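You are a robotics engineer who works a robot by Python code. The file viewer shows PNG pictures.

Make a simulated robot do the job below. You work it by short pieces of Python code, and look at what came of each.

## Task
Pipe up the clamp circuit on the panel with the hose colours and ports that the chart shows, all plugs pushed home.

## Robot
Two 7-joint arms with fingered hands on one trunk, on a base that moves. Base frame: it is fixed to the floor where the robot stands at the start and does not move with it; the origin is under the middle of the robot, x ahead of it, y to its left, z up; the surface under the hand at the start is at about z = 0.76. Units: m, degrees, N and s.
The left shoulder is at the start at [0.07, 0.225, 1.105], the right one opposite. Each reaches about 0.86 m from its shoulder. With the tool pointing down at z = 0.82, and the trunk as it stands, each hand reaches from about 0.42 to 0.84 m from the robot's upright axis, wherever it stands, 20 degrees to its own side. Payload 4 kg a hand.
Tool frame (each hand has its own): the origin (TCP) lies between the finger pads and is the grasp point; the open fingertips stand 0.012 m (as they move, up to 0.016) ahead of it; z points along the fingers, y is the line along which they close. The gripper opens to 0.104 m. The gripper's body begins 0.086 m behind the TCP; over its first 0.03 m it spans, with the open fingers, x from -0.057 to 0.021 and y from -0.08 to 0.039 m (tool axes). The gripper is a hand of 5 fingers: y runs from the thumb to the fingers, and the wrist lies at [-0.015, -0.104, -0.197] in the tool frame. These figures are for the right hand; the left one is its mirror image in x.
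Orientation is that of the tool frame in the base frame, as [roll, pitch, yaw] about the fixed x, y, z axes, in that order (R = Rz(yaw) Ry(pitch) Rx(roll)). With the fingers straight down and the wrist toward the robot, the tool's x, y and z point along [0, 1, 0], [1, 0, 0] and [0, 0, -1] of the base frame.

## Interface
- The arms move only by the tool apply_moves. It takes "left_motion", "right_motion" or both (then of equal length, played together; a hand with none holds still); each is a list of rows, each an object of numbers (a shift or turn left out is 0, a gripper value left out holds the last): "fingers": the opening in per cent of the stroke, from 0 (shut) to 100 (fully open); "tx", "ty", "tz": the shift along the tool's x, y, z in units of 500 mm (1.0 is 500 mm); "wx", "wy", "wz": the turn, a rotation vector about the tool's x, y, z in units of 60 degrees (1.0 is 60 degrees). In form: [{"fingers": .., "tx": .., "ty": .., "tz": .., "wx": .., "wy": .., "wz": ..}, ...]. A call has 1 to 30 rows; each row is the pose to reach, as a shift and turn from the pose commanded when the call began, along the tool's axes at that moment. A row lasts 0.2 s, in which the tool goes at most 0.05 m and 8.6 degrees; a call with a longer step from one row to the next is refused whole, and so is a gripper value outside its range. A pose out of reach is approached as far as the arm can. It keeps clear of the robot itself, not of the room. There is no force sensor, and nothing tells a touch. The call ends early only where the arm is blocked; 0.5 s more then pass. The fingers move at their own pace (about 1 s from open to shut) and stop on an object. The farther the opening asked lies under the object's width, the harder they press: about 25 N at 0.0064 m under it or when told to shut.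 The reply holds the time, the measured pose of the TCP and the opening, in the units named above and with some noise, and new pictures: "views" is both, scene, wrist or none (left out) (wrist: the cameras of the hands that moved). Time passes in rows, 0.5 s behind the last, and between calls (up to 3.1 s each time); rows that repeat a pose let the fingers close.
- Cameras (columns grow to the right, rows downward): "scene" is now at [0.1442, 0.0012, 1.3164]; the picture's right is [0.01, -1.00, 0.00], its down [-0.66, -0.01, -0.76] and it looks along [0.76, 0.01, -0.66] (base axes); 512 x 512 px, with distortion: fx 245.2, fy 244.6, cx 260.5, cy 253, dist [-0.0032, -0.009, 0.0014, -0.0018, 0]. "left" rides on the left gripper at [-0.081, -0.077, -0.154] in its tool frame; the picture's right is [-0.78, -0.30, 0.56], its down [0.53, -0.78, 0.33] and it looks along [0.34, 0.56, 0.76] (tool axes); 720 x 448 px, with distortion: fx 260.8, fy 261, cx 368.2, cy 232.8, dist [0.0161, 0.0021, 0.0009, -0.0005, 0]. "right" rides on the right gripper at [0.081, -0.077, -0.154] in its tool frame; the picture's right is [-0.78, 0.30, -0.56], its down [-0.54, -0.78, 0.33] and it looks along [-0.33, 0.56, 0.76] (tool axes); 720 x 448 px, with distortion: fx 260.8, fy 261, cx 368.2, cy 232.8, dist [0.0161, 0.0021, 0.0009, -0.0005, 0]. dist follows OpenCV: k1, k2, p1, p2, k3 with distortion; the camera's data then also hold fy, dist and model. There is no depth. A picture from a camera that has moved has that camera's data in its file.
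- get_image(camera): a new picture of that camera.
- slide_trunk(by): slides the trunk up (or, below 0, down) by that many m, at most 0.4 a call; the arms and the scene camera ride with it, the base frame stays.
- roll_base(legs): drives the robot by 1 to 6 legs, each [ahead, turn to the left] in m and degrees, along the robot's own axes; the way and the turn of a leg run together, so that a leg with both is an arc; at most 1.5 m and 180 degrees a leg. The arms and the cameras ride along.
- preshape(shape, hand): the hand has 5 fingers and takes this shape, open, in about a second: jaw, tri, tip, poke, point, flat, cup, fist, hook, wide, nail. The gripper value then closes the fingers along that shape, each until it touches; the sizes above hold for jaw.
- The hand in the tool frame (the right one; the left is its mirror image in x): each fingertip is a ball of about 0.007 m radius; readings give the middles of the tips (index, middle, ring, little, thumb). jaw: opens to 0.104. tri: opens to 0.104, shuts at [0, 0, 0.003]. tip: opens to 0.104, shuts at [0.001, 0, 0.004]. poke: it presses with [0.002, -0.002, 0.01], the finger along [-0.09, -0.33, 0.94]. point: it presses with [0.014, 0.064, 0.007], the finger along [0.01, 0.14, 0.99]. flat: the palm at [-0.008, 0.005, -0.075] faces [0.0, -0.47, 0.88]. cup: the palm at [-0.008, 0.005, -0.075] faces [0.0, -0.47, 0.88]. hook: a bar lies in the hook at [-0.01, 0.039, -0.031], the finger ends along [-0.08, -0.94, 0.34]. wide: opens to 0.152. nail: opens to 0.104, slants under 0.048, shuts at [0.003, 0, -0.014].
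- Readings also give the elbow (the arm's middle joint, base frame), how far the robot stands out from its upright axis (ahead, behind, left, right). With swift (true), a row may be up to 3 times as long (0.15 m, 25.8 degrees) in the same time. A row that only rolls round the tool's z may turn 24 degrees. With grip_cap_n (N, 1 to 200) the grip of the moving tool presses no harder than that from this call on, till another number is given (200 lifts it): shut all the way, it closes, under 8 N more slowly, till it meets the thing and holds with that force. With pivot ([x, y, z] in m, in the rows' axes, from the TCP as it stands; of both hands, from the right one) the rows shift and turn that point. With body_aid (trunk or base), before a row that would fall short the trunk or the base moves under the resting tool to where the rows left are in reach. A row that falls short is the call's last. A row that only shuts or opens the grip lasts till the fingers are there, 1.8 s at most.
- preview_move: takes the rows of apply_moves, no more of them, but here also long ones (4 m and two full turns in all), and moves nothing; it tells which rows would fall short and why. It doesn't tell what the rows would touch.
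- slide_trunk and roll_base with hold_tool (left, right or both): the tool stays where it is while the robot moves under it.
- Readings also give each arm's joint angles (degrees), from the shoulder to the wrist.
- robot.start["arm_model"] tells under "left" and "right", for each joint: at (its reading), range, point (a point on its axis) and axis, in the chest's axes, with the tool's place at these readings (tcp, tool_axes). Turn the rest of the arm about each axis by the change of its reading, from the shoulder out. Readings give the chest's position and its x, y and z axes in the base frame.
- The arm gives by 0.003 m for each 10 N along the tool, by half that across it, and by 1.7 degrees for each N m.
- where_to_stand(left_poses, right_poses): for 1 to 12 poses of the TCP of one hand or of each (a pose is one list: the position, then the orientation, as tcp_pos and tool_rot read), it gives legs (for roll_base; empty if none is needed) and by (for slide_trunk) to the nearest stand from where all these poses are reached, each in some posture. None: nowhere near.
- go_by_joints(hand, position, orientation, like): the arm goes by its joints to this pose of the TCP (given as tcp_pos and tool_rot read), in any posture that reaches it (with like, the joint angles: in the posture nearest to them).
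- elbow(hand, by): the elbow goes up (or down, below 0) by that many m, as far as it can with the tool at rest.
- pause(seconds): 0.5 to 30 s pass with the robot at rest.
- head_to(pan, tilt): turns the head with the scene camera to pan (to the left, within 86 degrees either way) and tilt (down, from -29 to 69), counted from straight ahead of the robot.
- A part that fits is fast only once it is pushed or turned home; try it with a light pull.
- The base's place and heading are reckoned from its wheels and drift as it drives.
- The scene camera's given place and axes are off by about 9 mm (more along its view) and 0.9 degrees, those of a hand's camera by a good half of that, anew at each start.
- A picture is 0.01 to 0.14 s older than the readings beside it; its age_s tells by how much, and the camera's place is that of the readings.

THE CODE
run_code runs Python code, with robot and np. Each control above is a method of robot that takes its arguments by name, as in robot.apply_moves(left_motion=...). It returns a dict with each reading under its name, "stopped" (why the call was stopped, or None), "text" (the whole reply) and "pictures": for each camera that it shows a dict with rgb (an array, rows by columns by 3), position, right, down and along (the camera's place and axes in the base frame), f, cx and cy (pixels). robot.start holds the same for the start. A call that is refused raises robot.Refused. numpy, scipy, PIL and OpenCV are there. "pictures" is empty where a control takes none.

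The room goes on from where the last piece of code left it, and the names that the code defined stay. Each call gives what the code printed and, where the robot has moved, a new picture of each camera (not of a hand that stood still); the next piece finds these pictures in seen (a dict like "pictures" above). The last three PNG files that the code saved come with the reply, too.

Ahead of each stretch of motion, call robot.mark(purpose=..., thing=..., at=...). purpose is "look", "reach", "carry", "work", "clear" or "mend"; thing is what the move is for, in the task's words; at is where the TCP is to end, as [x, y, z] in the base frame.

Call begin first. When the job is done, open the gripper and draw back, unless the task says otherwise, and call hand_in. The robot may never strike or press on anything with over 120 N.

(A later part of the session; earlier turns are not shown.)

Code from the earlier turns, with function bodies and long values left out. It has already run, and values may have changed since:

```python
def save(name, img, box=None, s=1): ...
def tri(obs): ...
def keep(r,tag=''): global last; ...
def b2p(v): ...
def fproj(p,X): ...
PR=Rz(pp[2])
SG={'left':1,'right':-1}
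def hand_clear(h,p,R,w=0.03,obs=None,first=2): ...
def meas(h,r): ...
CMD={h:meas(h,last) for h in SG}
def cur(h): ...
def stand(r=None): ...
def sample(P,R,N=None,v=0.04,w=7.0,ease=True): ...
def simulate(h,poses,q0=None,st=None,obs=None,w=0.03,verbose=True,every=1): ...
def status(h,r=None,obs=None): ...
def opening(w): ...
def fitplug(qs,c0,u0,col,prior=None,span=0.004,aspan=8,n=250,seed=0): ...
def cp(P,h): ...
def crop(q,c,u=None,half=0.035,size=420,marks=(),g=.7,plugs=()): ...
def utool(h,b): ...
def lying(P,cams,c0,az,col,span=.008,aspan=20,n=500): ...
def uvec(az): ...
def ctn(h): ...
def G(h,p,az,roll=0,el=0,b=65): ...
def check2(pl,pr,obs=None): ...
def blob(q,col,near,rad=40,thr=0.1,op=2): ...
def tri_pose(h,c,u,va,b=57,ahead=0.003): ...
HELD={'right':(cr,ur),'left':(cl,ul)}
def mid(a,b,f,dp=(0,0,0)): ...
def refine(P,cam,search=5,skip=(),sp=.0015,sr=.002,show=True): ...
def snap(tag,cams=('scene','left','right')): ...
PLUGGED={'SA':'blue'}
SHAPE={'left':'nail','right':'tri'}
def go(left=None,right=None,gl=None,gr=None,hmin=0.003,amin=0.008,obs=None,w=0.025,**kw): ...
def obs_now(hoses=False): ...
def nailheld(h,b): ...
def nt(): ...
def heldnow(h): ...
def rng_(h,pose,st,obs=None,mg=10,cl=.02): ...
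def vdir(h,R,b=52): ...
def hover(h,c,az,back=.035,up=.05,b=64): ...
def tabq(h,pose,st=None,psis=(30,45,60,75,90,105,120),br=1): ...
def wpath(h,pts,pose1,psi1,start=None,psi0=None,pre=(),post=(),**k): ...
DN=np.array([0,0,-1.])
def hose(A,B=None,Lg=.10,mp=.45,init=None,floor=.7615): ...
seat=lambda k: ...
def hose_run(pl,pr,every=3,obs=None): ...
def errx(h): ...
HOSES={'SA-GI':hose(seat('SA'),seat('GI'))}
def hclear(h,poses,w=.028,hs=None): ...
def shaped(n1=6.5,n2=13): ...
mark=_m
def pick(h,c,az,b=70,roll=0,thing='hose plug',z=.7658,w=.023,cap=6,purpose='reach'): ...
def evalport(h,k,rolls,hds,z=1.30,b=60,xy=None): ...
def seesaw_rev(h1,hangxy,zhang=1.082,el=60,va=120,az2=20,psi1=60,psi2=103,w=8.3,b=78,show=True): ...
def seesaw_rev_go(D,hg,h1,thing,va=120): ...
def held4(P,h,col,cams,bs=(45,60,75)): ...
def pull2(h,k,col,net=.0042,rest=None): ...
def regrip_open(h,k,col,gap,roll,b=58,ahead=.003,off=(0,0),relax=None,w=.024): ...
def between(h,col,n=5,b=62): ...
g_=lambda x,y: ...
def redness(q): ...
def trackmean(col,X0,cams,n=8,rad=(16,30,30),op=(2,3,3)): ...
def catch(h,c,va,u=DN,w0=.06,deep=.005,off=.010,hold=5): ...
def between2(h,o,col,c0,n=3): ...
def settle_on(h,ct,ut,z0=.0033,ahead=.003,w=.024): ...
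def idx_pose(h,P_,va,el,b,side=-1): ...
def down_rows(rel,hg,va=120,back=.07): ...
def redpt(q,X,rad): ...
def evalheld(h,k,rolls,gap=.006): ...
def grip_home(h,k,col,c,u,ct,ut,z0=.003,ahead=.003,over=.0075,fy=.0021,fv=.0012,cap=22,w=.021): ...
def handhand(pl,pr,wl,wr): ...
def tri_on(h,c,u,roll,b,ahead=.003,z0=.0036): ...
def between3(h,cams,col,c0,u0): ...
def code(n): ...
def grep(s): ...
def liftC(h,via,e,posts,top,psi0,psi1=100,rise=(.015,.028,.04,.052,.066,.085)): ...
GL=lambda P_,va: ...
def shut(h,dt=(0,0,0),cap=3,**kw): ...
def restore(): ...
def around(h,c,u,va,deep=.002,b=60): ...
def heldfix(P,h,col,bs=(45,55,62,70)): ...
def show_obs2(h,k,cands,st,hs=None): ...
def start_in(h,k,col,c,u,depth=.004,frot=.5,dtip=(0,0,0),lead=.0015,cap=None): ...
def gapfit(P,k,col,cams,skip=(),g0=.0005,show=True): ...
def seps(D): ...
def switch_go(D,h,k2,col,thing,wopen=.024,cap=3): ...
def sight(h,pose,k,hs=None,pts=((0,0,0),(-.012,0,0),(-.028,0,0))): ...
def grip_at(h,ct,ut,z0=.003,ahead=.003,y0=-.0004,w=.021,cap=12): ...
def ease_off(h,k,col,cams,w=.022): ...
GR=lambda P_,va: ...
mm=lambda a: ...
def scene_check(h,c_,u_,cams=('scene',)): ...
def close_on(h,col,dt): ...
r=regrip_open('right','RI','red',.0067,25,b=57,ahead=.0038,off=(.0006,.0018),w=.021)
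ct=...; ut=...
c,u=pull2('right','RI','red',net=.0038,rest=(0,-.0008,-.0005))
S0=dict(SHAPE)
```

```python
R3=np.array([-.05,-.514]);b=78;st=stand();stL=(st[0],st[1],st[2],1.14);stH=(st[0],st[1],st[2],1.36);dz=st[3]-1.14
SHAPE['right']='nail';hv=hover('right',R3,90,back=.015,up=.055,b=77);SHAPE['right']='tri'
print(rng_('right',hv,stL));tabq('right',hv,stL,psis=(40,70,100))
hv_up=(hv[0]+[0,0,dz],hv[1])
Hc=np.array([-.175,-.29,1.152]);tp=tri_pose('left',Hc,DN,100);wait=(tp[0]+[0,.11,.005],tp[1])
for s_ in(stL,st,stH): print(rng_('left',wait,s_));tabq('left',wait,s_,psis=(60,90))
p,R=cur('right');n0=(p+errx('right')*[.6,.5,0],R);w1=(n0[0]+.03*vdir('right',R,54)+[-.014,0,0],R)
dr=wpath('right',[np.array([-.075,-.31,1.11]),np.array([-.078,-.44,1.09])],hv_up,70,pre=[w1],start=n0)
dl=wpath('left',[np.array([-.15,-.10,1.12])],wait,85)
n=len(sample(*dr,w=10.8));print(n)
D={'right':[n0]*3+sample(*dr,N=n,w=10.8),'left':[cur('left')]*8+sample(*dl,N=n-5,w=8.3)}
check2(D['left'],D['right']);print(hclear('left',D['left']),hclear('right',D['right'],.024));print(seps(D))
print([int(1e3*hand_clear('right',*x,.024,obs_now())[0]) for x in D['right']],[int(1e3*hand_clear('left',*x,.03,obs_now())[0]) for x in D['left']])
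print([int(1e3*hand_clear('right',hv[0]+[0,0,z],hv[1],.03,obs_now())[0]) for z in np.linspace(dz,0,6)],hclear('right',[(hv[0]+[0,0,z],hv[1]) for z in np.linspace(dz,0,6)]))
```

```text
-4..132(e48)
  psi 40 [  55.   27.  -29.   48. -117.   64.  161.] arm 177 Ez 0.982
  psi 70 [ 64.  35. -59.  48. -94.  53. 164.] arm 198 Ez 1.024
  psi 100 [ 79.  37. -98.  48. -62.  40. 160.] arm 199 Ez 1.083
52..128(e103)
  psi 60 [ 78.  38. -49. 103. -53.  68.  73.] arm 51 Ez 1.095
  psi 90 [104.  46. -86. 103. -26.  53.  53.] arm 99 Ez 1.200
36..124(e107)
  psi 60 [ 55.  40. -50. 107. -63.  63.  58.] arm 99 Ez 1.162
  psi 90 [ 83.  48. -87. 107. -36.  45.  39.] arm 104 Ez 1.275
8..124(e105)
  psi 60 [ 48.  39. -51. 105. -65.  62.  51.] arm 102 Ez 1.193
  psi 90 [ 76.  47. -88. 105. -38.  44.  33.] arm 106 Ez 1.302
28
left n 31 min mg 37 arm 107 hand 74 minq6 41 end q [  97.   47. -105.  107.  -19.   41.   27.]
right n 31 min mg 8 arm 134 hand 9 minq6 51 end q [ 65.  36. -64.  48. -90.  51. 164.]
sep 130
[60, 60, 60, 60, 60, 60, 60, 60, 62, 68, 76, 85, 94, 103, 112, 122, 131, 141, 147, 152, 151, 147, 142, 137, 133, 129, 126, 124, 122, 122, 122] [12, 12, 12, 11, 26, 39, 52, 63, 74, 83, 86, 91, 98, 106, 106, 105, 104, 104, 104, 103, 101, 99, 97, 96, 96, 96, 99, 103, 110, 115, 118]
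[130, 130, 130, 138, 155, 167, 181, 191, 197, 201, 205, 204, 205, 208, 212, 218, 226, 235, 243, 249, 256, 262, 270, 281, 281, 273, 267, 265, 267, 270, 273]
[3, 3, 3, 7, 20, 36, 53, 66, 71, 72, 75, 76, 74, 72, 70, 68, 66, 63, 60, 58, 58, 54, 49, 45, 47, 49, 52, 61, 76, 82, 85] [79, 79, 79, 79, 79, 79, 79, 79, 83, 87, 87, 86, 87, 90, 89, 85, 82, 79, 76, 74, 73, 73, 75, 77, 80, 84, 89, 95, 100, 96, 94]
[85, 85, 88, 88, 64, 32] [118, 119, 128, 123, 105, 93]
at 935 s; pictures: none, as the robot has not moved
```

```python
TH='red hose for right throttle OUT to clamp cylinder B'
mark('reach',TH,G('right',[*R3,.7655],90,0,0,78)[0])
ok=go(left=D['left'],right=D['right'],gr=[opening(.022)]*6+[opening(.028)],gl=[opening(.02)]*12+[opening(.04)],hmin=-.002,grip_cap_n=6,swift=True,w=.022)
def slide(by,**kw):
    r=keep(robot.slide_trunk(by=by,**kw));print(r['stopped'],r['time'])
    for h in SG: CMD[h]=meas(h,last);status(h)
if ok:
    P=snap('g');save('b.png',gapfit(P,'RI','red',('left','right')))
    slide(-float(dz),hold_tool='left')
    keep(robot.preshape(shape='nail',hand='right'));SHAPE['right']='nail'
    P=snap('h');c,az,im=lying(P,('right','scene'),R3,-90,'red',span=.012);save('a.png',im)
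```

```text
left at [-0.1756 -0.1769  1.1617] err [ 0.1 -1.5 -1.5] [-0.  -0.   0.1] q [ 82.  48. -86. 107. -37.  46.  40.] psi 87 arm 104 cyl w 0.0362 z 1.303 t 942.5
right at [-0.05   -0.5281  0.9678] err [-0.2 -0.7 -0.9] [0.2 0.2 0.1] q [  52.   18.   -6.   46. -136.   71.  154.] psi 17 arm 208 ga w 0.0268 z 1.303 t 942.5
left no rings
right no rings
RI gap by view [(np.float64(-1.25), 16), (np.float64(-1.5), 0)]
None 945.3
left at [-0.1746 -0.1781  1.1633] err [0. 0. 0.] [ 0.  0. -0.] q [ 99.  46. -80. 102. -31.  55.  56.] psi 84 arm 99 cyl w 0.0362 z 1.141 t 945.3
right at [-0.0501 -0.5289  0.8042] err [0. 0. 0.] [-0. -0. -0.] q [  53.   18.   -6.   46. -136.   72.  154.] psi 16 arm 160 table w 0.0268 z 1.141 t 945.3
plug [-0.0492 -0.5114  0.766 ] az -90.0 [98.0, 64.0]
at 946 s; pictures: scene, right, left, b.png, a.png
```

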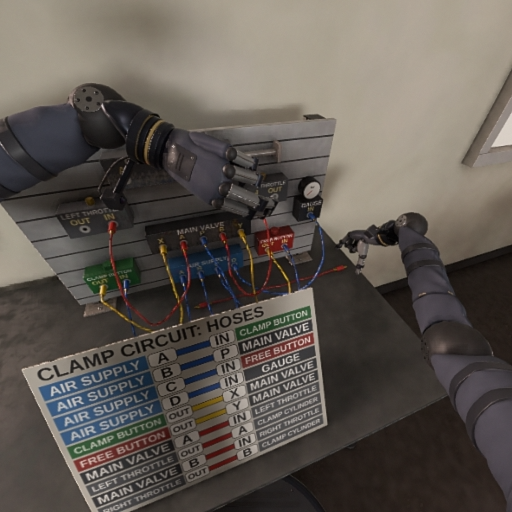

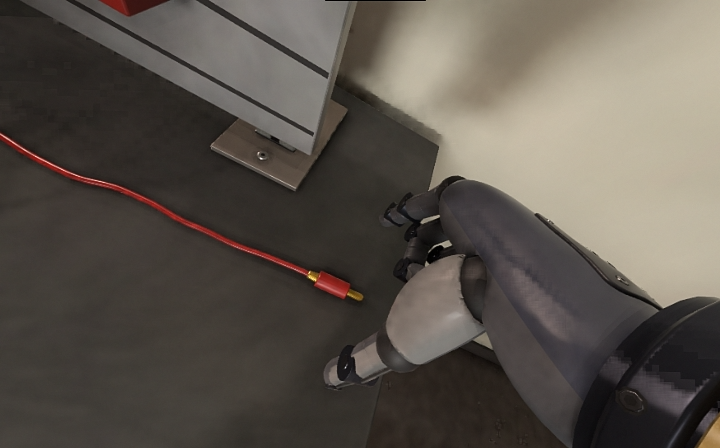

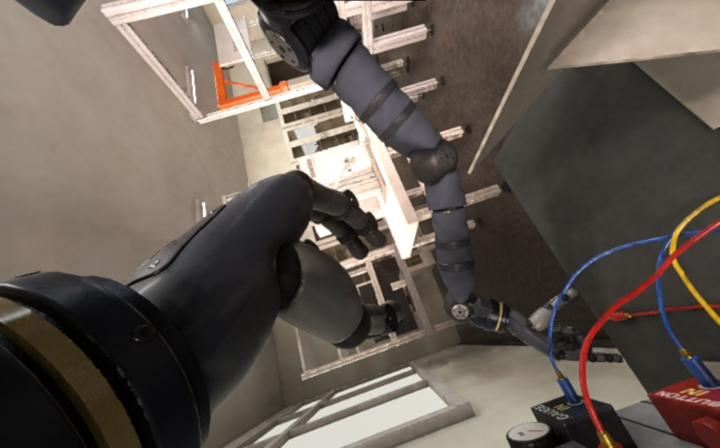

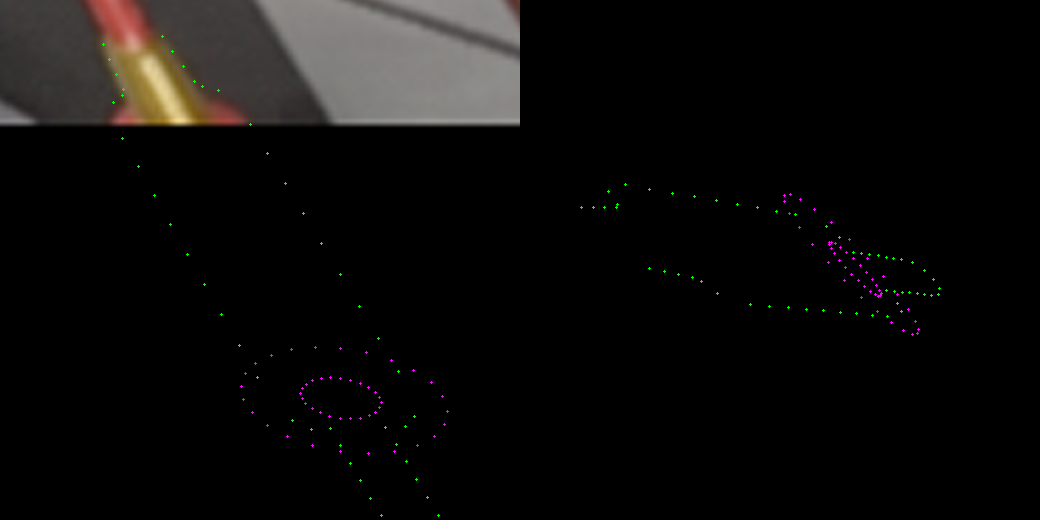

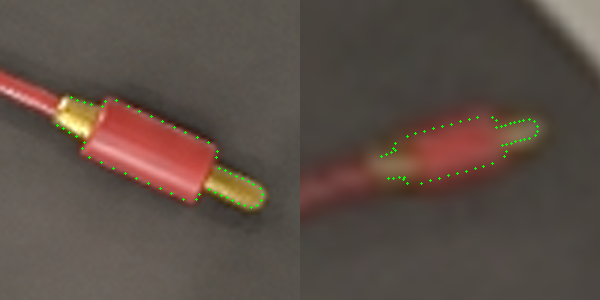

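```python
cB=c-.002*uvec(az);b=78
ok=pick('right',cB,az+180,b=b,thing=TH,z=.7654,w=.023,cap=6)
P=snap('p');HELD['right']=nailheld('right',b);cc_,uu_=heldnow('right');q=cp(P,'right');save('a.png',np.hstack([crop(q,cc_,-uu_,size=420),crop(cp(P,'left'),cc_,-uu_,size=420)]))
```

```text
right at [-0.0492 -0.5088  0.7505] err [0.2 0.1 2.3] [-0.1 -0.4  0. ] q [  48.   16.   -7.   45. -137.   65.  152.] psi 16 arm 139 table w 0.0084 z 1.141 t 949.7
width 0.0084 [0.0047, 0.0101, -0.0137] [0.0027, -0.013, -0.0158]
right at [-0.0492 -0.5088  0.7745] err [-0.4 -0.3  0.3] [-0.2 -0.4  0. ] q [  48.   16.   -7.   49. -137.   68.  155.] psi 17 arm 140 table w 0.0075 z 1.141 t 951.2
width 0.0075
at 951 s; pictures: scene, right, a.png
```

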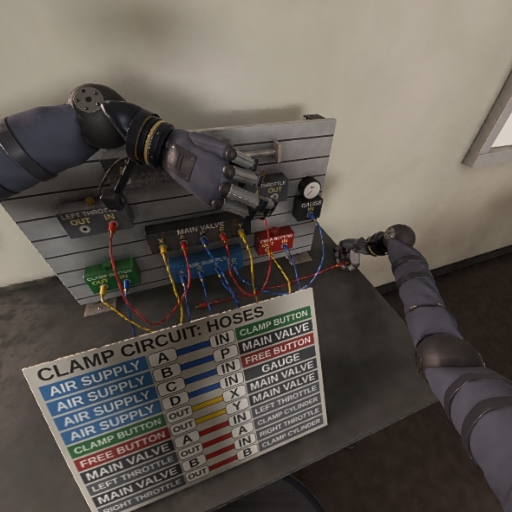

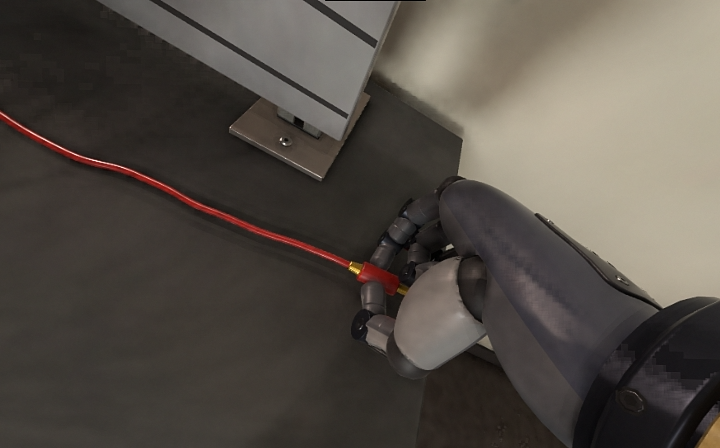

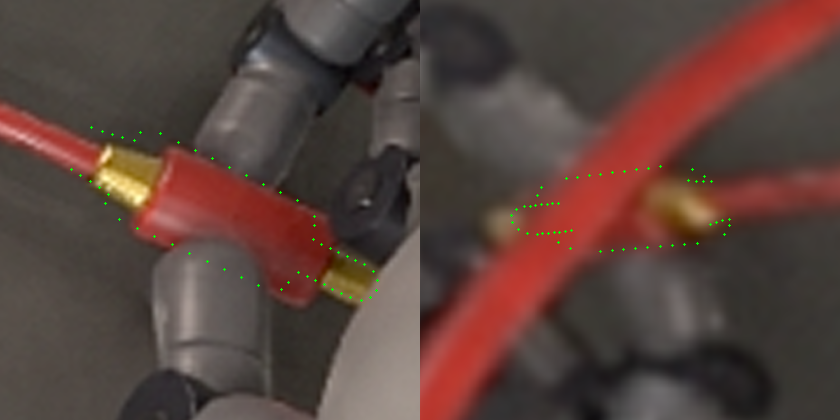

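```python
d_=wpath('right',[np.array([-.075,-.52,.86])],GR([-.125,-.525,1.0],-172),45,psi0=17,post=[GR([-.137,-.52,1.10],-163)])
r1=sample(*d_,v=.035,w=8.2);print(len(r1));o=simulate('right',r1,every=4);print(min(hclear('right',r1,.01)))
mark('carry',TH,np.array([-.163,-.281,1.594]))
ok=go(right=r1,gr=0,obs=nt())
if ok:
    slide(.22,hold_tool='left')
    P=snap('p');cc_,uu_=heldnow('right');q=cp(P,'right');save('a.png',np.hstack([crop(q,cc_,-uu_,size=420),crop(cp(P,'scene'),cc_+[0,0,-.42],half=.1,size=420),crop(cp(P,'left'),cc_+[0,0,-.42],half=.1,size=420)]))
```

```text
21
0 [-0.051 -0.51   0.779] q [  48.   16.   -6.   50. -137.   69.  152.] psi 16 mg 20 arm 137 hand 31 table step 3
4 [-0.065 -0.517  0.825] q [  43.   20.   -2.   63. -126.   72.  125.] psi 16 mg 38 arm 121 hand 68 table step 7
8 [-0.08  -0.521  0.878] q [  40.   23.    2.   70. -113.   78.   95.] psi 16 mg 37 arm 118 hand 90 ga step 7
12 [-0.095 -0.522  0.935] q [ 39.  26.   6.  73. -99.  84.  66.] psi 16 mg 31 arm 124 hand 113 ga step 7
16 [-0.11  -0.523  0.999] q [ 40.  29.   8.  73. -85.  89.  37.] psi 16 mg 26 arm 134 hand 141 ga step 7
20 [-0.123 -0.516  1.099] q [ 54.  33.   3.  68. -78.  98.  43.] psi 16 mg 17 arm 191 hand 159 ga step 2
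73
right at [-0.1228 -0.5157  1.0989] err [-1.5  1.5 -1. ] [-0.2 -0.4  0.1] q [ 54.  32.   4.  69. -79.  99.  44.] psi 15 arm 188 table w 0.0075 z 1.140 t 955.9
None 959.9
left at [-0.1757 -0.1767  1.1608] err [0. 0. 0.] [ 0. -0. -0.] q [ 75.  47. -87. 105. -39.  44.  34.] psi 87 arm 106 cyl w 0.0362 z 1.360 t 959.9
right at [-0.1234 -0.5142  1.3191] err [0. 0. 0.] [-0.  0. -0.] q [ 54.  32.   5.  69. -80. 100.  44.] psi 13 arm 325 chart w 0.0075 z 1.360 t 959.9
at 960 s; pictures: scene, right, a.png
```

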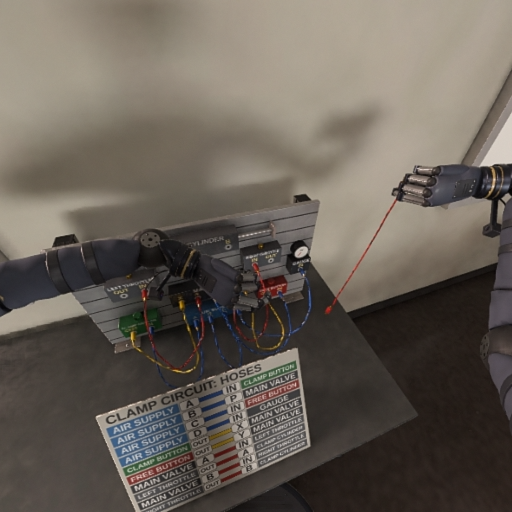

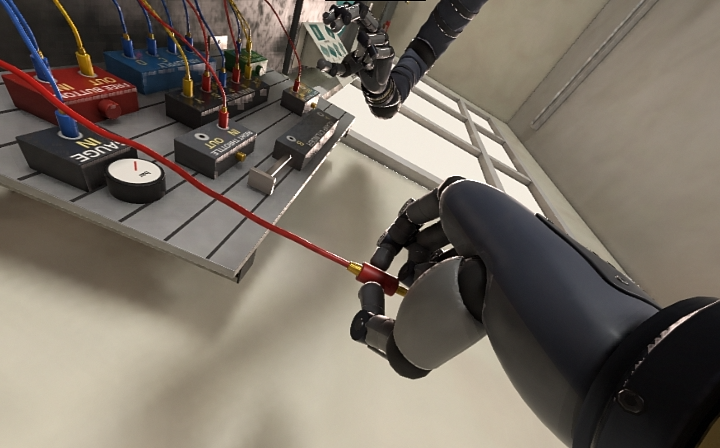

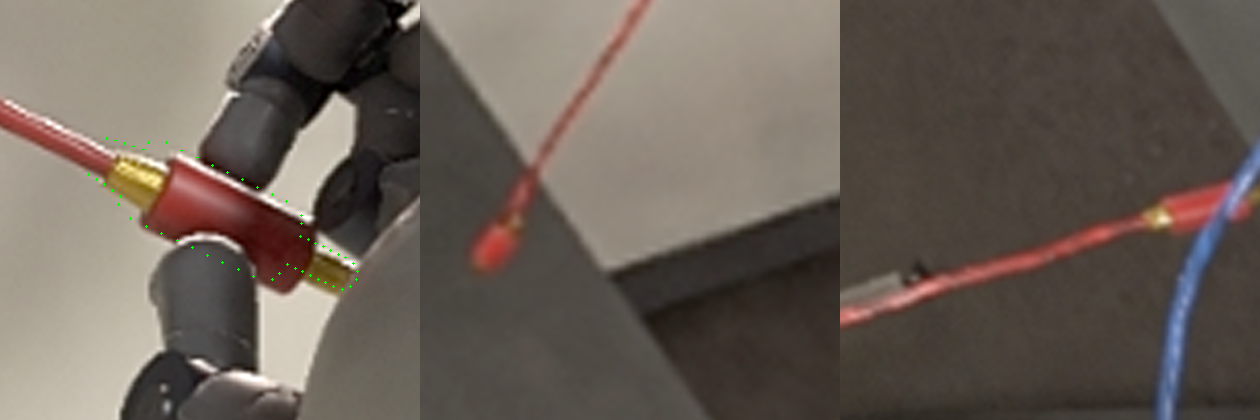

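```python
def carry_top(h,a,top,n1=6.5,n2=7):
    f=shaped(n1,n2);n=len(f);s=np.clip(np.arange(1,n+1)/(n*.8),0,1);fz=.35*s+.65*s*s*(3-2*s)
    return [(np.r_[a[0][:2]*(1-x)+top[0][:2]*x,a[0][2]*(1-z)+top[0][2]*z],mid(a,top,x)[1]) for x,z in zip(f,fz)]
p,R=cur('right');r1=[(p+[0,0,z],R) for z in(.015,.045,.08,.115)];r2=carry_top('right',r1[-1],GR([-.175,-.29,1.597],-142))
Pt=np.vstack(list(HOSES.values()));print([int(1e3*np.linalg.norm(Pt-(p+R@ctn('right')+[0,0,-.46]),axis=1).min()) for p,R in r1+r2])
ok=go(right=r1+r2,gr=0)
def track_red(h,X0,n=9,rs=20):
    A_,B_=[],[]
    for i in range(n):
        P=snap('t',cams=('scene',h));qs,ql=cp(P,'scene'),cp(P,h);A_.append(redpt(qs,X0,rs));bb=blob(ql,'red',fproj(ql,X0)[0],rad=60,op=4,thr=.15)
        if bb is not None: B_.append(bb[:2])
    A_,B_=np.array(A_),np.array(B_);print(A_.T.round(1),B_.T.round(0),fproj(qs,X0),fproj(ql,X0));X,e=tri([(qs,mm(A_)),(ql,mm(B_))]);print(X,e,X0)
    save('a.png',np.hstack([crop(qs,X,DN,half=.06,size=420),crop(ql,X,DN,half=.06,size=420)]));return X
X0=heldnow('right')[0]+[0,0,-.445];X=track_red('left',X0)
cc_,uu_=heldnow('right');save('b.png',crop(cp(snap('p',cams=('right',)),'right'),cc_,-uu_,size=360))
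```

```text
[161, 151, 145, 146, 145, 141, 136, 131, 130, 134, 145, 148, 140, 137, 137, 134, 132, 132]
right at [-0.1633 -0.2808  1.5959] err [ 1.8 -1.4 -0.2] [ 0.1  0.2 -0.4] q [ 89.  17. -10.  72. -69.  98.  78.] psi 12 arm 358 chart w 0.0075 z 1.358 t 967.3
[[319.8 308.5 295.2 285.6 287.3 298.8 313.4 318.3 310.2]
 [273.8 275.1 277.5 278.8 280.3 278.9 276.3 274.5 274.5]] [[401. 400. 399. 397. 396.]
 [299. 297. 296. 296. 297.]] [[303.4345 277.288 ]] [[390.7304 296.7867]]
[-0.1692 -0.2939  1.143 ] [0.0018, 0.0018] [-0.1733 -0.2906  1.1497]
at 969 s; pictures: scene, right, a.png, b.png
```

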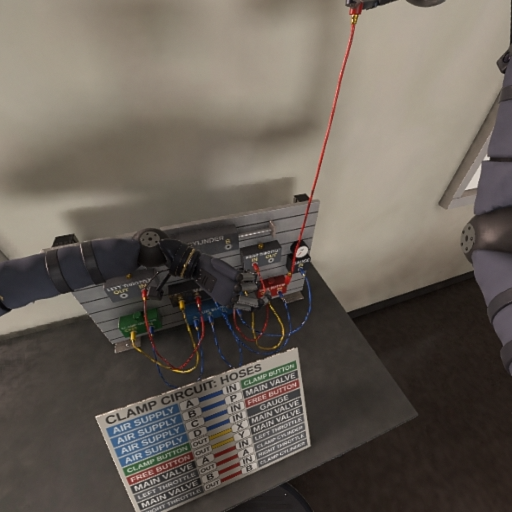

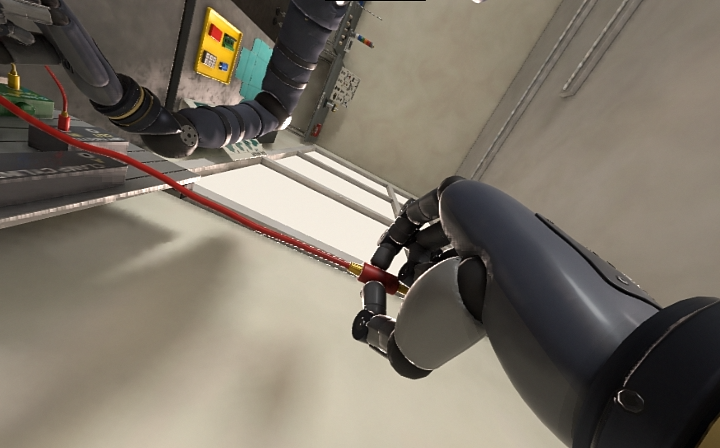

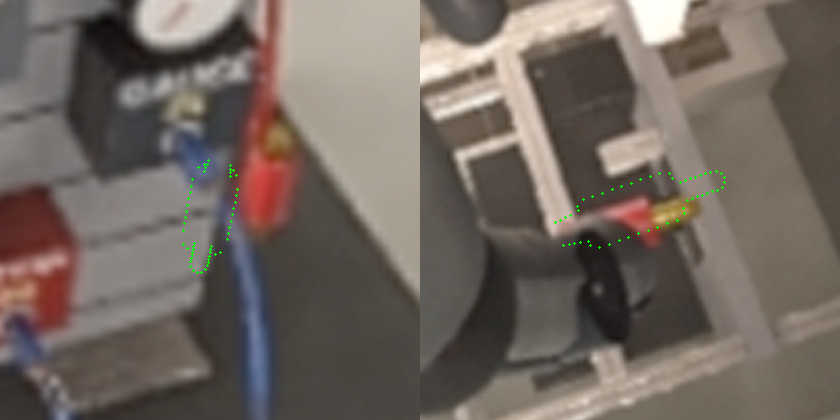

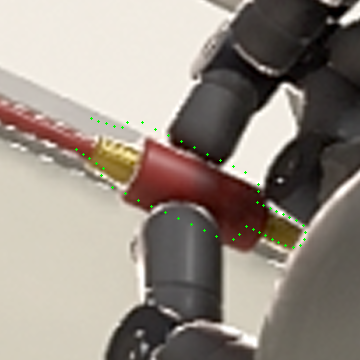

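```python
c=np.array([-.1700,-.2912,1.1488]);mark('reach','hanging plug of the red hose',tri_pose('left',c,DN,100)[0])
ok=catch('left',c,100,w0=.066,deep=.008,hold=6);ct,ut,z0=between('left','red',n=4);P=scene_check('left',ct,ut)
```

```text
left at [-0.1706 -0.2881  1.1535] err [ 0.1 -0.9 -0.3] [ 0.  -0.  -0.1] q [ 76.  28. -88.  89. -41.  42.  37.] psi 85 arm 94 cyl w 0.0219 z 1.358 t 975.0
x [-0.9 -0.9 -0.8 -0.7] y [1.9 1.8 1.8 2. ] z0 [7.7 7.5 7.6 8.1] [63. 65. 67. 62.]
[-0.1711 -0.296   1.1486] [-0.012 -0.002 -1.   ]
at 975 s; pictures: scene, left, a.png, b.png
```

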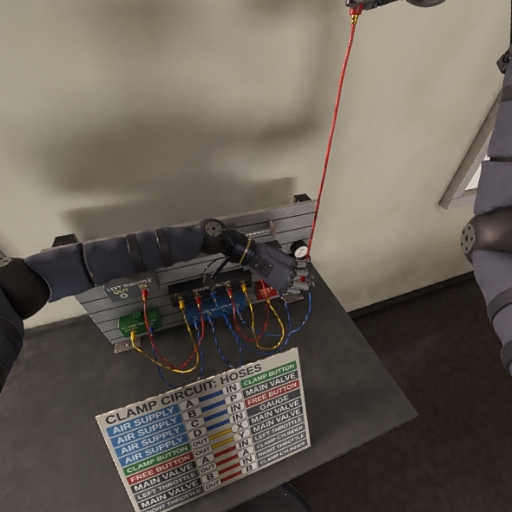

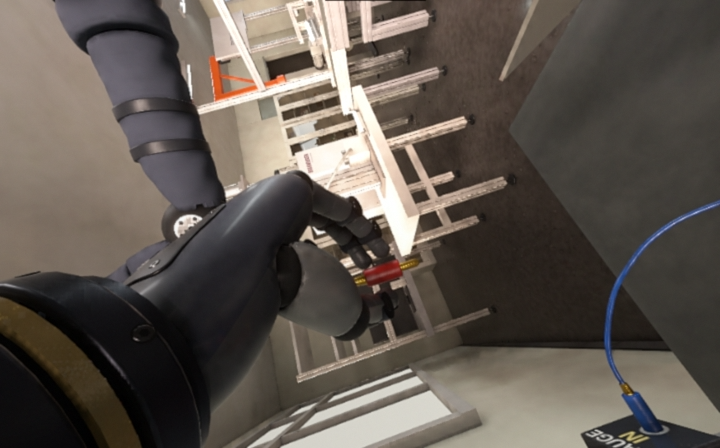

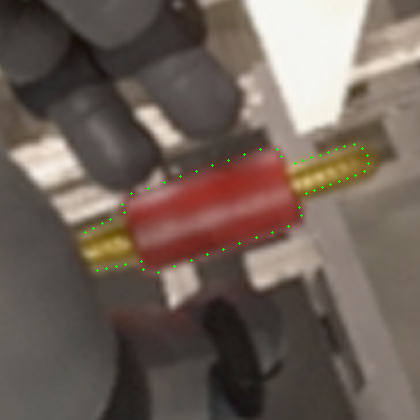

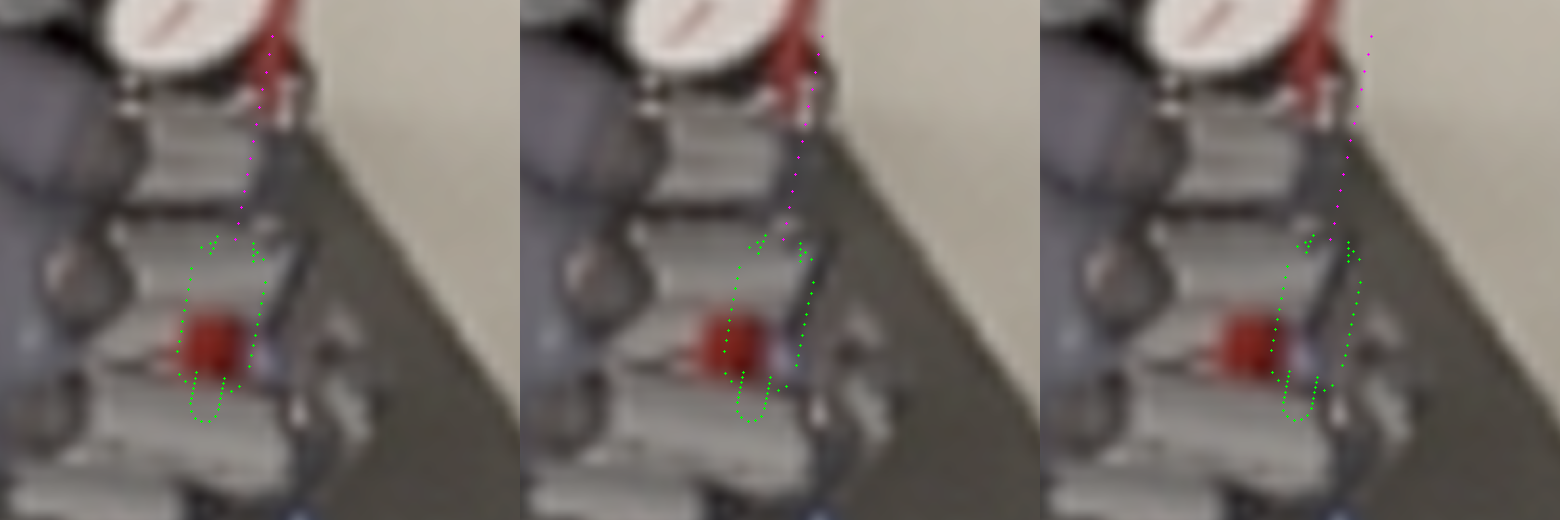

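```python
o_=close_on('left','red',(0,.0012,-.0013))
```

```text
left at [-0.1719 -0.2871  1.1541] err [ 0.  -1.4  1. ] [ 0.   0.  -0.1] q [ 76.  28. -88.  90. -41.  41.  38.] psi 85 arm 96 cyl w 0.0075 z 1.358 t 976.9
index 24.7 middle 23.1 [[-0.0085, 0.0115, 0.0038], [0.009, 0.0099, 0.0046], [0.0002, -0.0132, 0.0035]]
45 [-3.7 -0.9  4.9] yaw 8.4 [np.float64(58.0)] z0 1.2
55 [-3.5 -0.9  5. ] yaw 4.4 [np.float64(59.0)] z0 2.6
62 [-3.2 -0.8  5. ] yaw 1.4 [np.float64(59.0)] z0 3.3
70 [-3.2 -0.7  5.3] yaw -2.1 [np.float64(58.0)] z0 4.1
[-0.1706 -0.2912  1.1496] [-0.056 -0.132 -0.99 ]
at 977 s; pictures: scene, left, a.png, b.png
```

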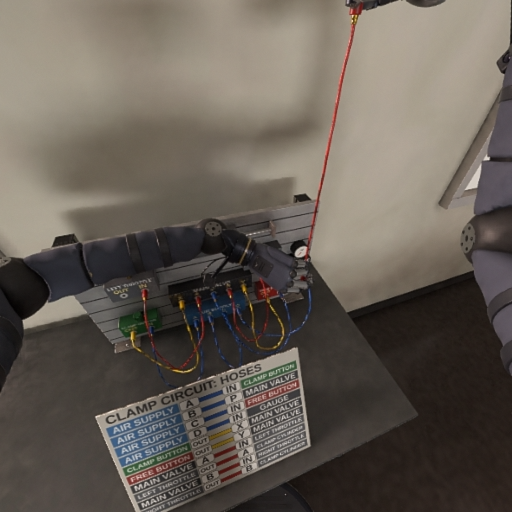

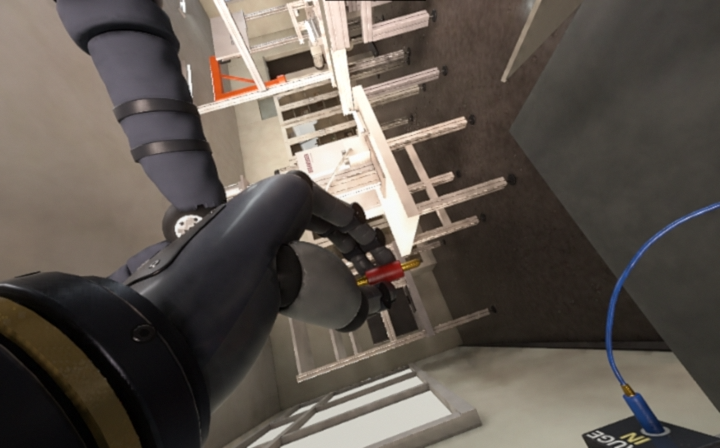

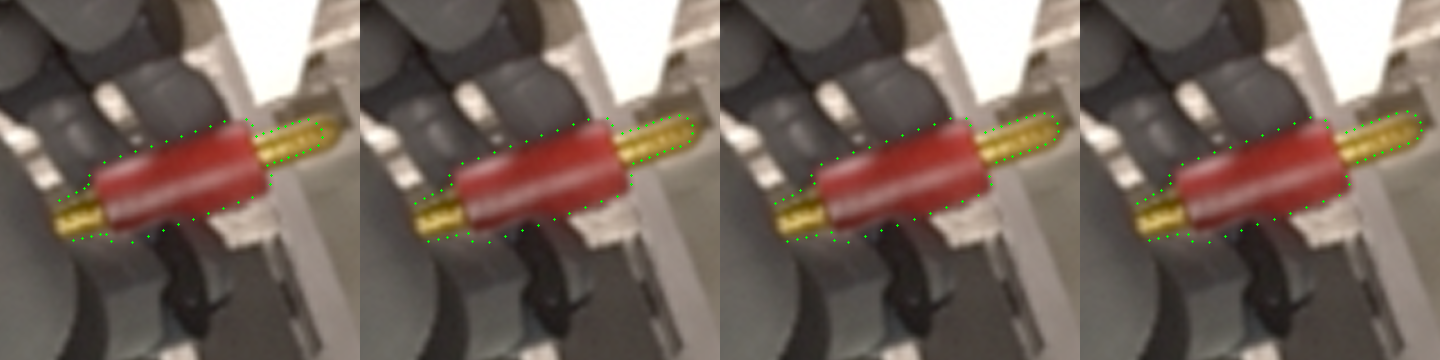

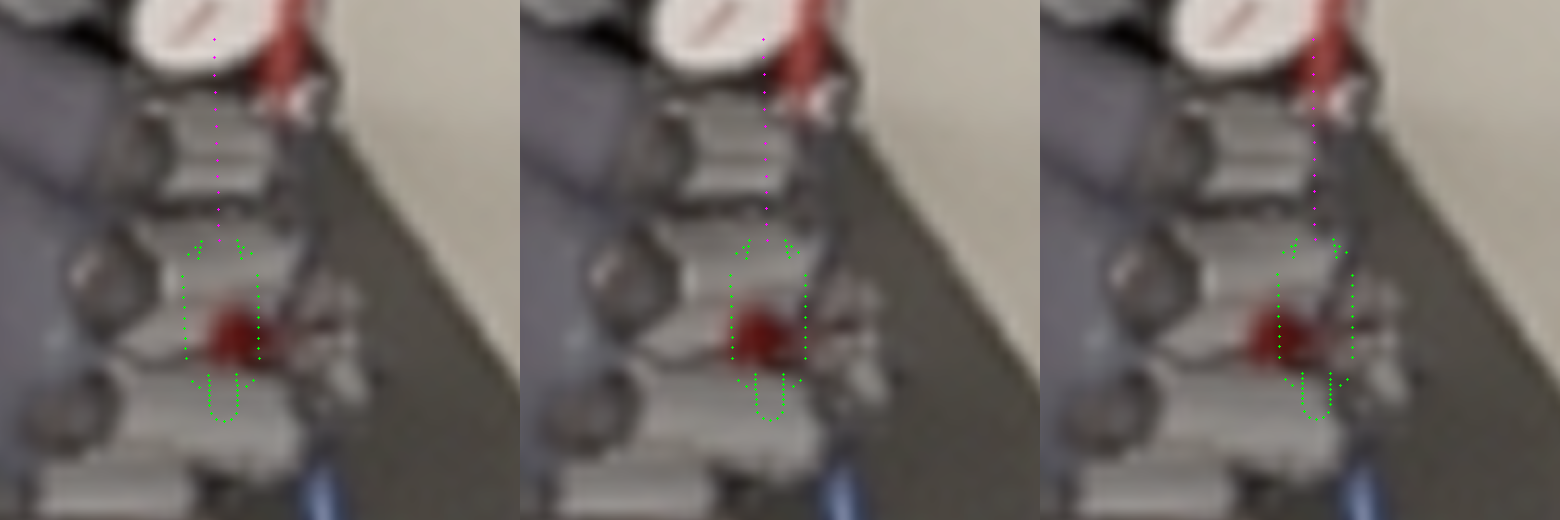

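```python
HELD['left']=(np.array([-.0032,-.0008,.005]),utool('left',64))
D,hg=seesaw_rev('right',[-.18,-.25],zhang=1.168,el=32,va=100,az2=24,psi1=50,show=False);check2(D['left'],D['right']);print(min(hclear('right',D['right'])),min(hclear('left',D['left'])));H_=hose_run(D['left'],D['right'],6)
if seesaw_rev_go(D,hg,'right','red hose'):
    X=track_red('right',hg,n=5,rs=11)
    P=snap('g');o_,im=heldfix(P,'left','red',bs=(55,65));print(last['left_fingertips'])
    qs=refine(P,'scene',search=3,skip=tuple(PLUGGED));qr=cp(P,'right')
    c,u,s=fitplug([qr],X,DN,'red',prior=lambda c,u:((u[0]**2+u[1]**2)/.1**2),aspan=6,span=.004,n=200);print(c,u,s)
    r_=c-qr['position'];r_/=np.linalg.norm(r_);cs=[c+t*r_ for t in(.002,0,-.002)]
    save('b.png',np.hstack([crop(qs,X+[0,0,.01],half=.04,size=360,g=.8,marks=[np.array([x-s*u for s in np.arange(.02,.06,.004)])],plugs=[(x,u)]) for x in cs]+[im]));print(np.round(cs,4))
```

```text
left n 19 min mg 31 arm 100 hand 67 minq6 42 end q [124.  14. -71.  70. -80.  84. -32.]
right n 19 min mg 17 arm 85 hand 94 minq6 75 end q [   7.   10.   -8.  130. -135.   75.  -58.]
sep 103
124 131
0 dist 0.434 ends 0.434 low 1.177 xmin -0.175 clear L 20 R 55 room 167 cyl
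6 dist 0.243 ends 0.239 low 1.296 xmin -0.289 clear L 18 R 14 room 188 cyl
12 dist 0.196 ends 0.192 low 1.279 xmin -0.289 clear L 18 R 17 room 247 cyl
18 dist 0.411 ends 0.415 low 1.186 xmin -0.207 clear L 30 R 9 room 168 chart
left at [-0.1385 -0.2859  1.5868] err [ 1.1 -1.1  1.2] [0.1 0.2 0.1] q [127.  14. -77.  70. -76.  80. -32.] psi 94 arm 363 chart w 0.0065 z 1.361 t 981.2
right at [-0.1825 -0.2314  1.1803] err [0.  0.7 0. ] [ 0.2  0.4 -0. ] q [  13.   33.  -23.  130. -132.   57.  -40.] psi 39 arm 219 chart w 0.0071 z 1.361 t 981.2
widths 0.0071 [[-0.0085, 0.0112, 0.0046], [0.0079, 0.0086, 0.0046], [0.0002, -0.0132, 0.0035]]
right at [-0.2245 -0.2873  1.1728] err [-0.2 -0.7  0.7] [-0.1  0.1 -0.1] q [ 30.  36. -16. 105. -71.  91.  53.] psi 39 arm 287 chart w 0.0917 z 1.361 t 987.0
[[288.8 288.8 288.9 288.9 288.9]
 [279.2 279.2 278.9 279.  279. ]] [[358. 358. 358. 358. 358.]
 [310. 310. 310. 310. 310.]] [[289.081 279.125]] [[356.2844 305.1152]]
[-0.1784 -0.2504  1.1695] [0.0022, 0.0022] [-0.18  -0.25   1.168]
55 [-4.2 -0.9  5.1] yaw 0.3 [np.float64(60.0)] z0 2.1
65 [-3.9 -0.8  5.4] yaw -3.9 [np.float64(61.0)] z0 3.6
[[-0.0089, 0.0111, 0.0038], [0.009, 0.0099, 0.0038], [0.0248, -0.0058, -0.0611], [0.0373, -0.007, -0.0659], [-0.0001, -0.0123, 0.0038]]
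scene CA CB LO RO shift [-0.2  0.1  0.2] [-0.02  0.01  0.05] res 0.09
[-0.1758 -0.2501  1.1711] [-0.0462  0.0393 -0.9982] [np.float64(77.0)]
[[-0.1747 -0.2485  1.171 ]
 [-0.1758 -0.2501  1.1711]
 [-0.1769 -0.2518  1.1711]]
at 989 s; pictures: scene, right, left, a.png, b.png
```

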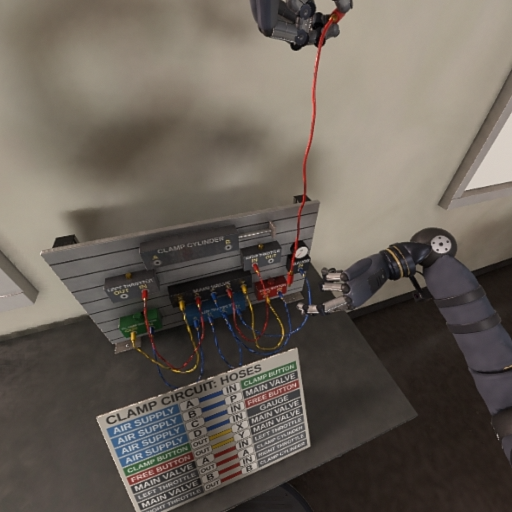

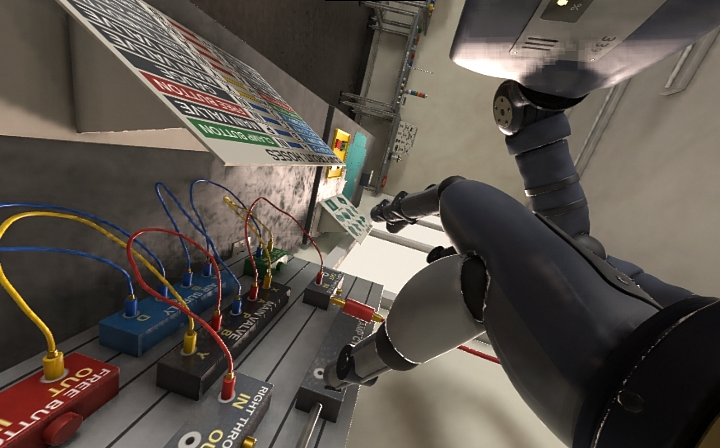

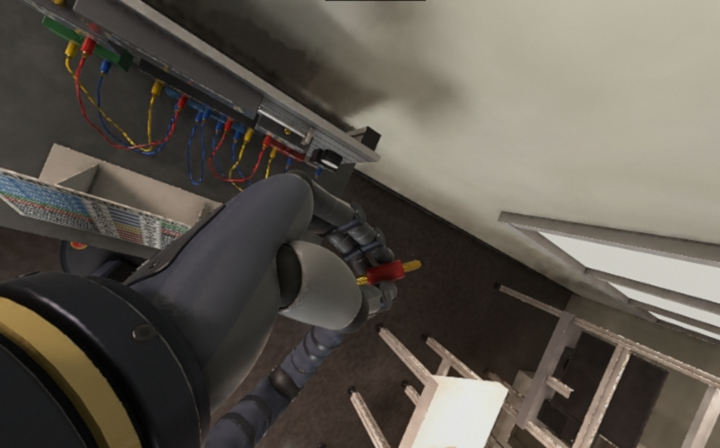

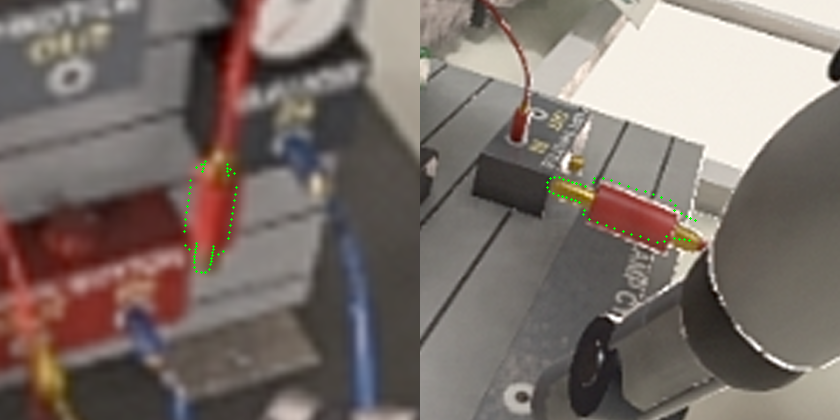

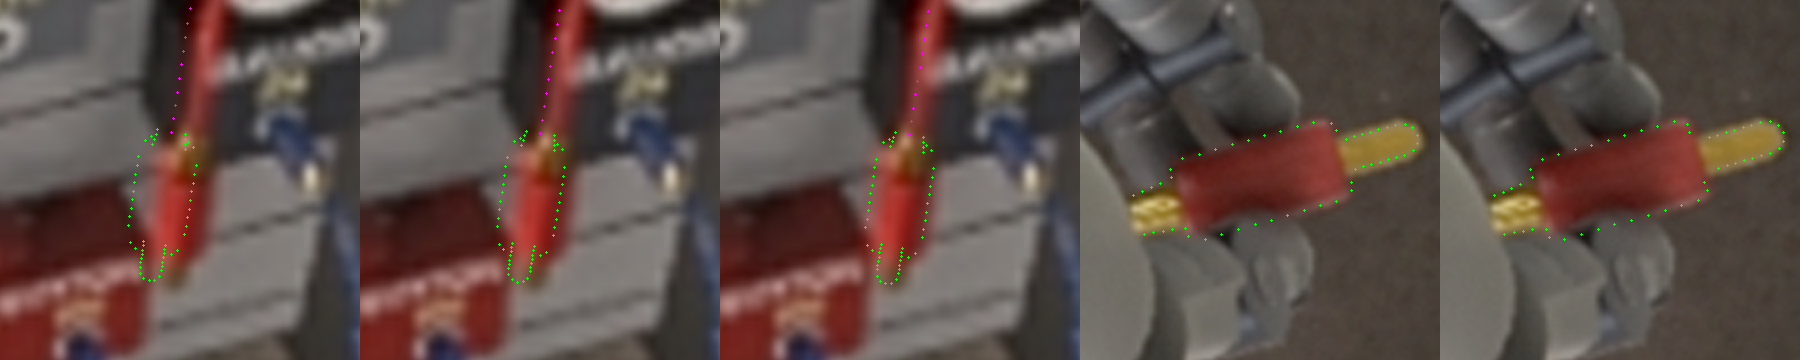

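```python
c=np.array([-.1773,-.2524,1.1711]);u=np.array([-.046,.045,-1.]);u/=np.linalg.norm(u)
mark('reach','hanging plug of the red hose',tri_pose('right',c,u,-140)[0])
ok=around('right',c+[0,0,.0002],u,-140,deep=.0002);ct,ut,z0=between('right','red',n=3,b=60)
pm,Rm=meas('right',last);x=(PR.T@Rm).T@(c-b2p(pm));print('expected',x*1e3,'z0',(x[2]-x[0]*.577)*1e3);P=scene_check('right',ct,ut)
```

```text
right at [-0.1791 -0.2543  1.1756] err [-0.9  0.5 -0.8] [ 0.2 -0.1  0. ] q [ 37.  28. -21.  97. -74.  90.  56.] psi 35 arm 249 chart w 0.0222 z 1.359 t 992.1
x [-1.   0.2 -0.9] y [4.9 3.6 4.9] z0 [10.1  6.5  9.8] [62. 71. 63.]
expected [ 1.6812 -0.8541  4.3297] z0 3.3596017210448417
[-0.1771 -0.2453  1.1714] [-0.052  0.061 -0.997]
at 992 s; pictures: scene, right, a.png, b.png
```

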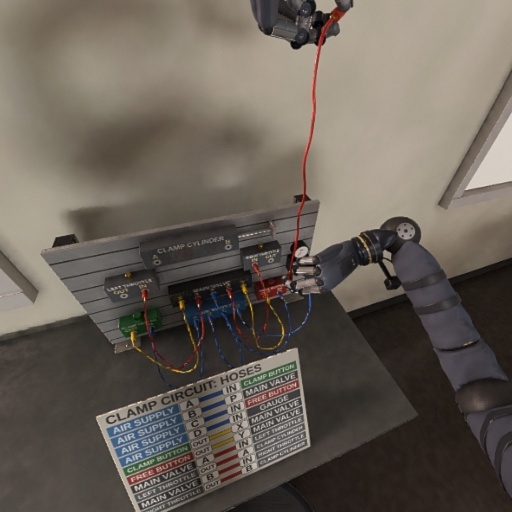

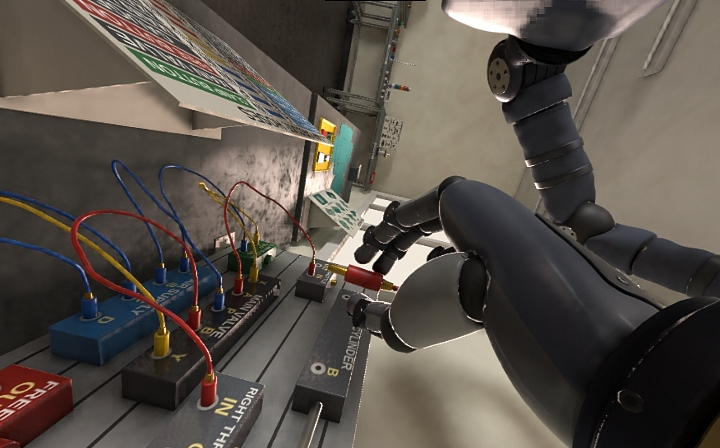

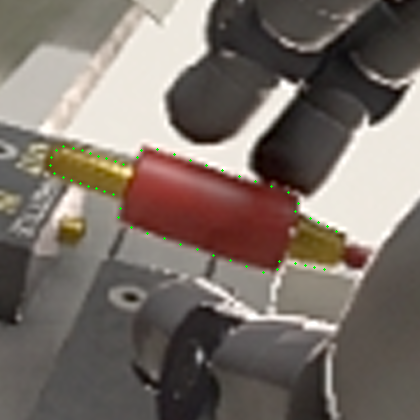

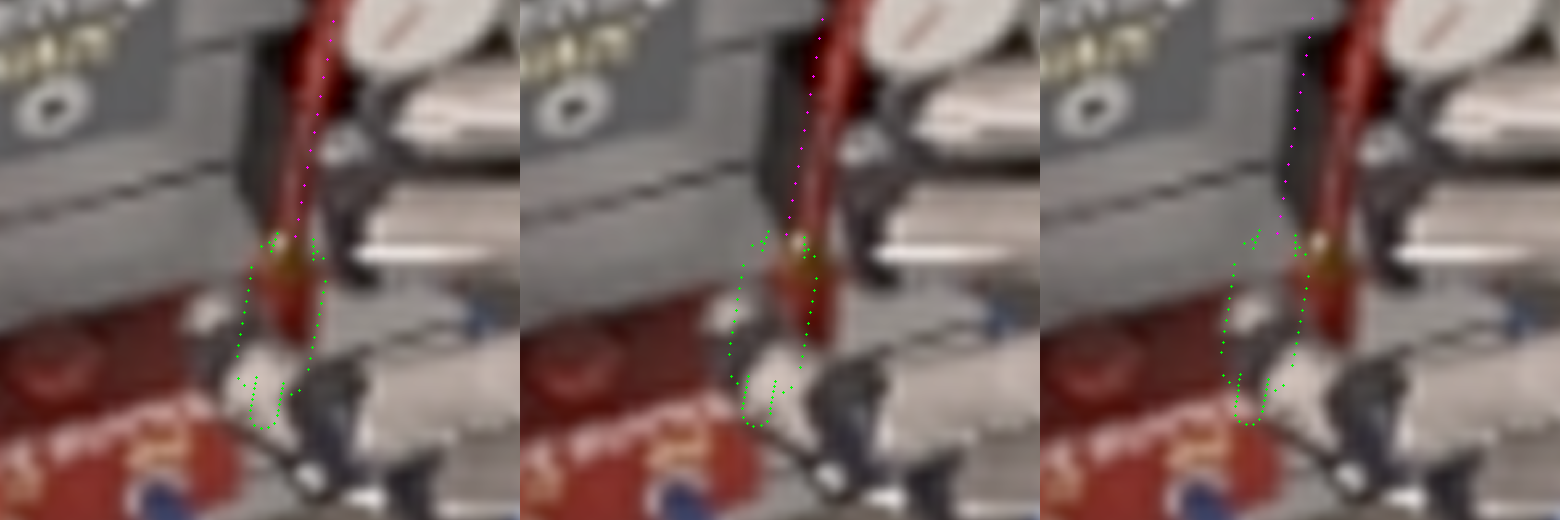

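```python
p,R=cur('right');t=(p+R@np.array([-.0013,.0034,.0006]),R)
ok=go(right=[mid((p,R),t,.6),t],gr=opening(.022));ct,ut,z0=between('right','red',n=4,b=60);P=scene_check('right',ct,ut)
```

```text
right at [-0.1803 -0.2509  1.1767] err [-0.7  1.4  0.1] [ 0.1 -0.1  0. ] q [ 37.  28. -22.  98. -74.  89.  56.] psi 35 arm 248 chart w 0.0233 z 1.359 t 992.8
x [2.4 2.4 2.2 2.4] y [-1.  -0.8 -0.7 -0.9] z0 [3.7 4.  4.4 3.9] [66. 71. 69. 69.]
[-0.178  -0.2478  1.172 ] [-0.044  0.058 -0.997]
at 993 s; pictures: scene, right, a.png, b.png
```

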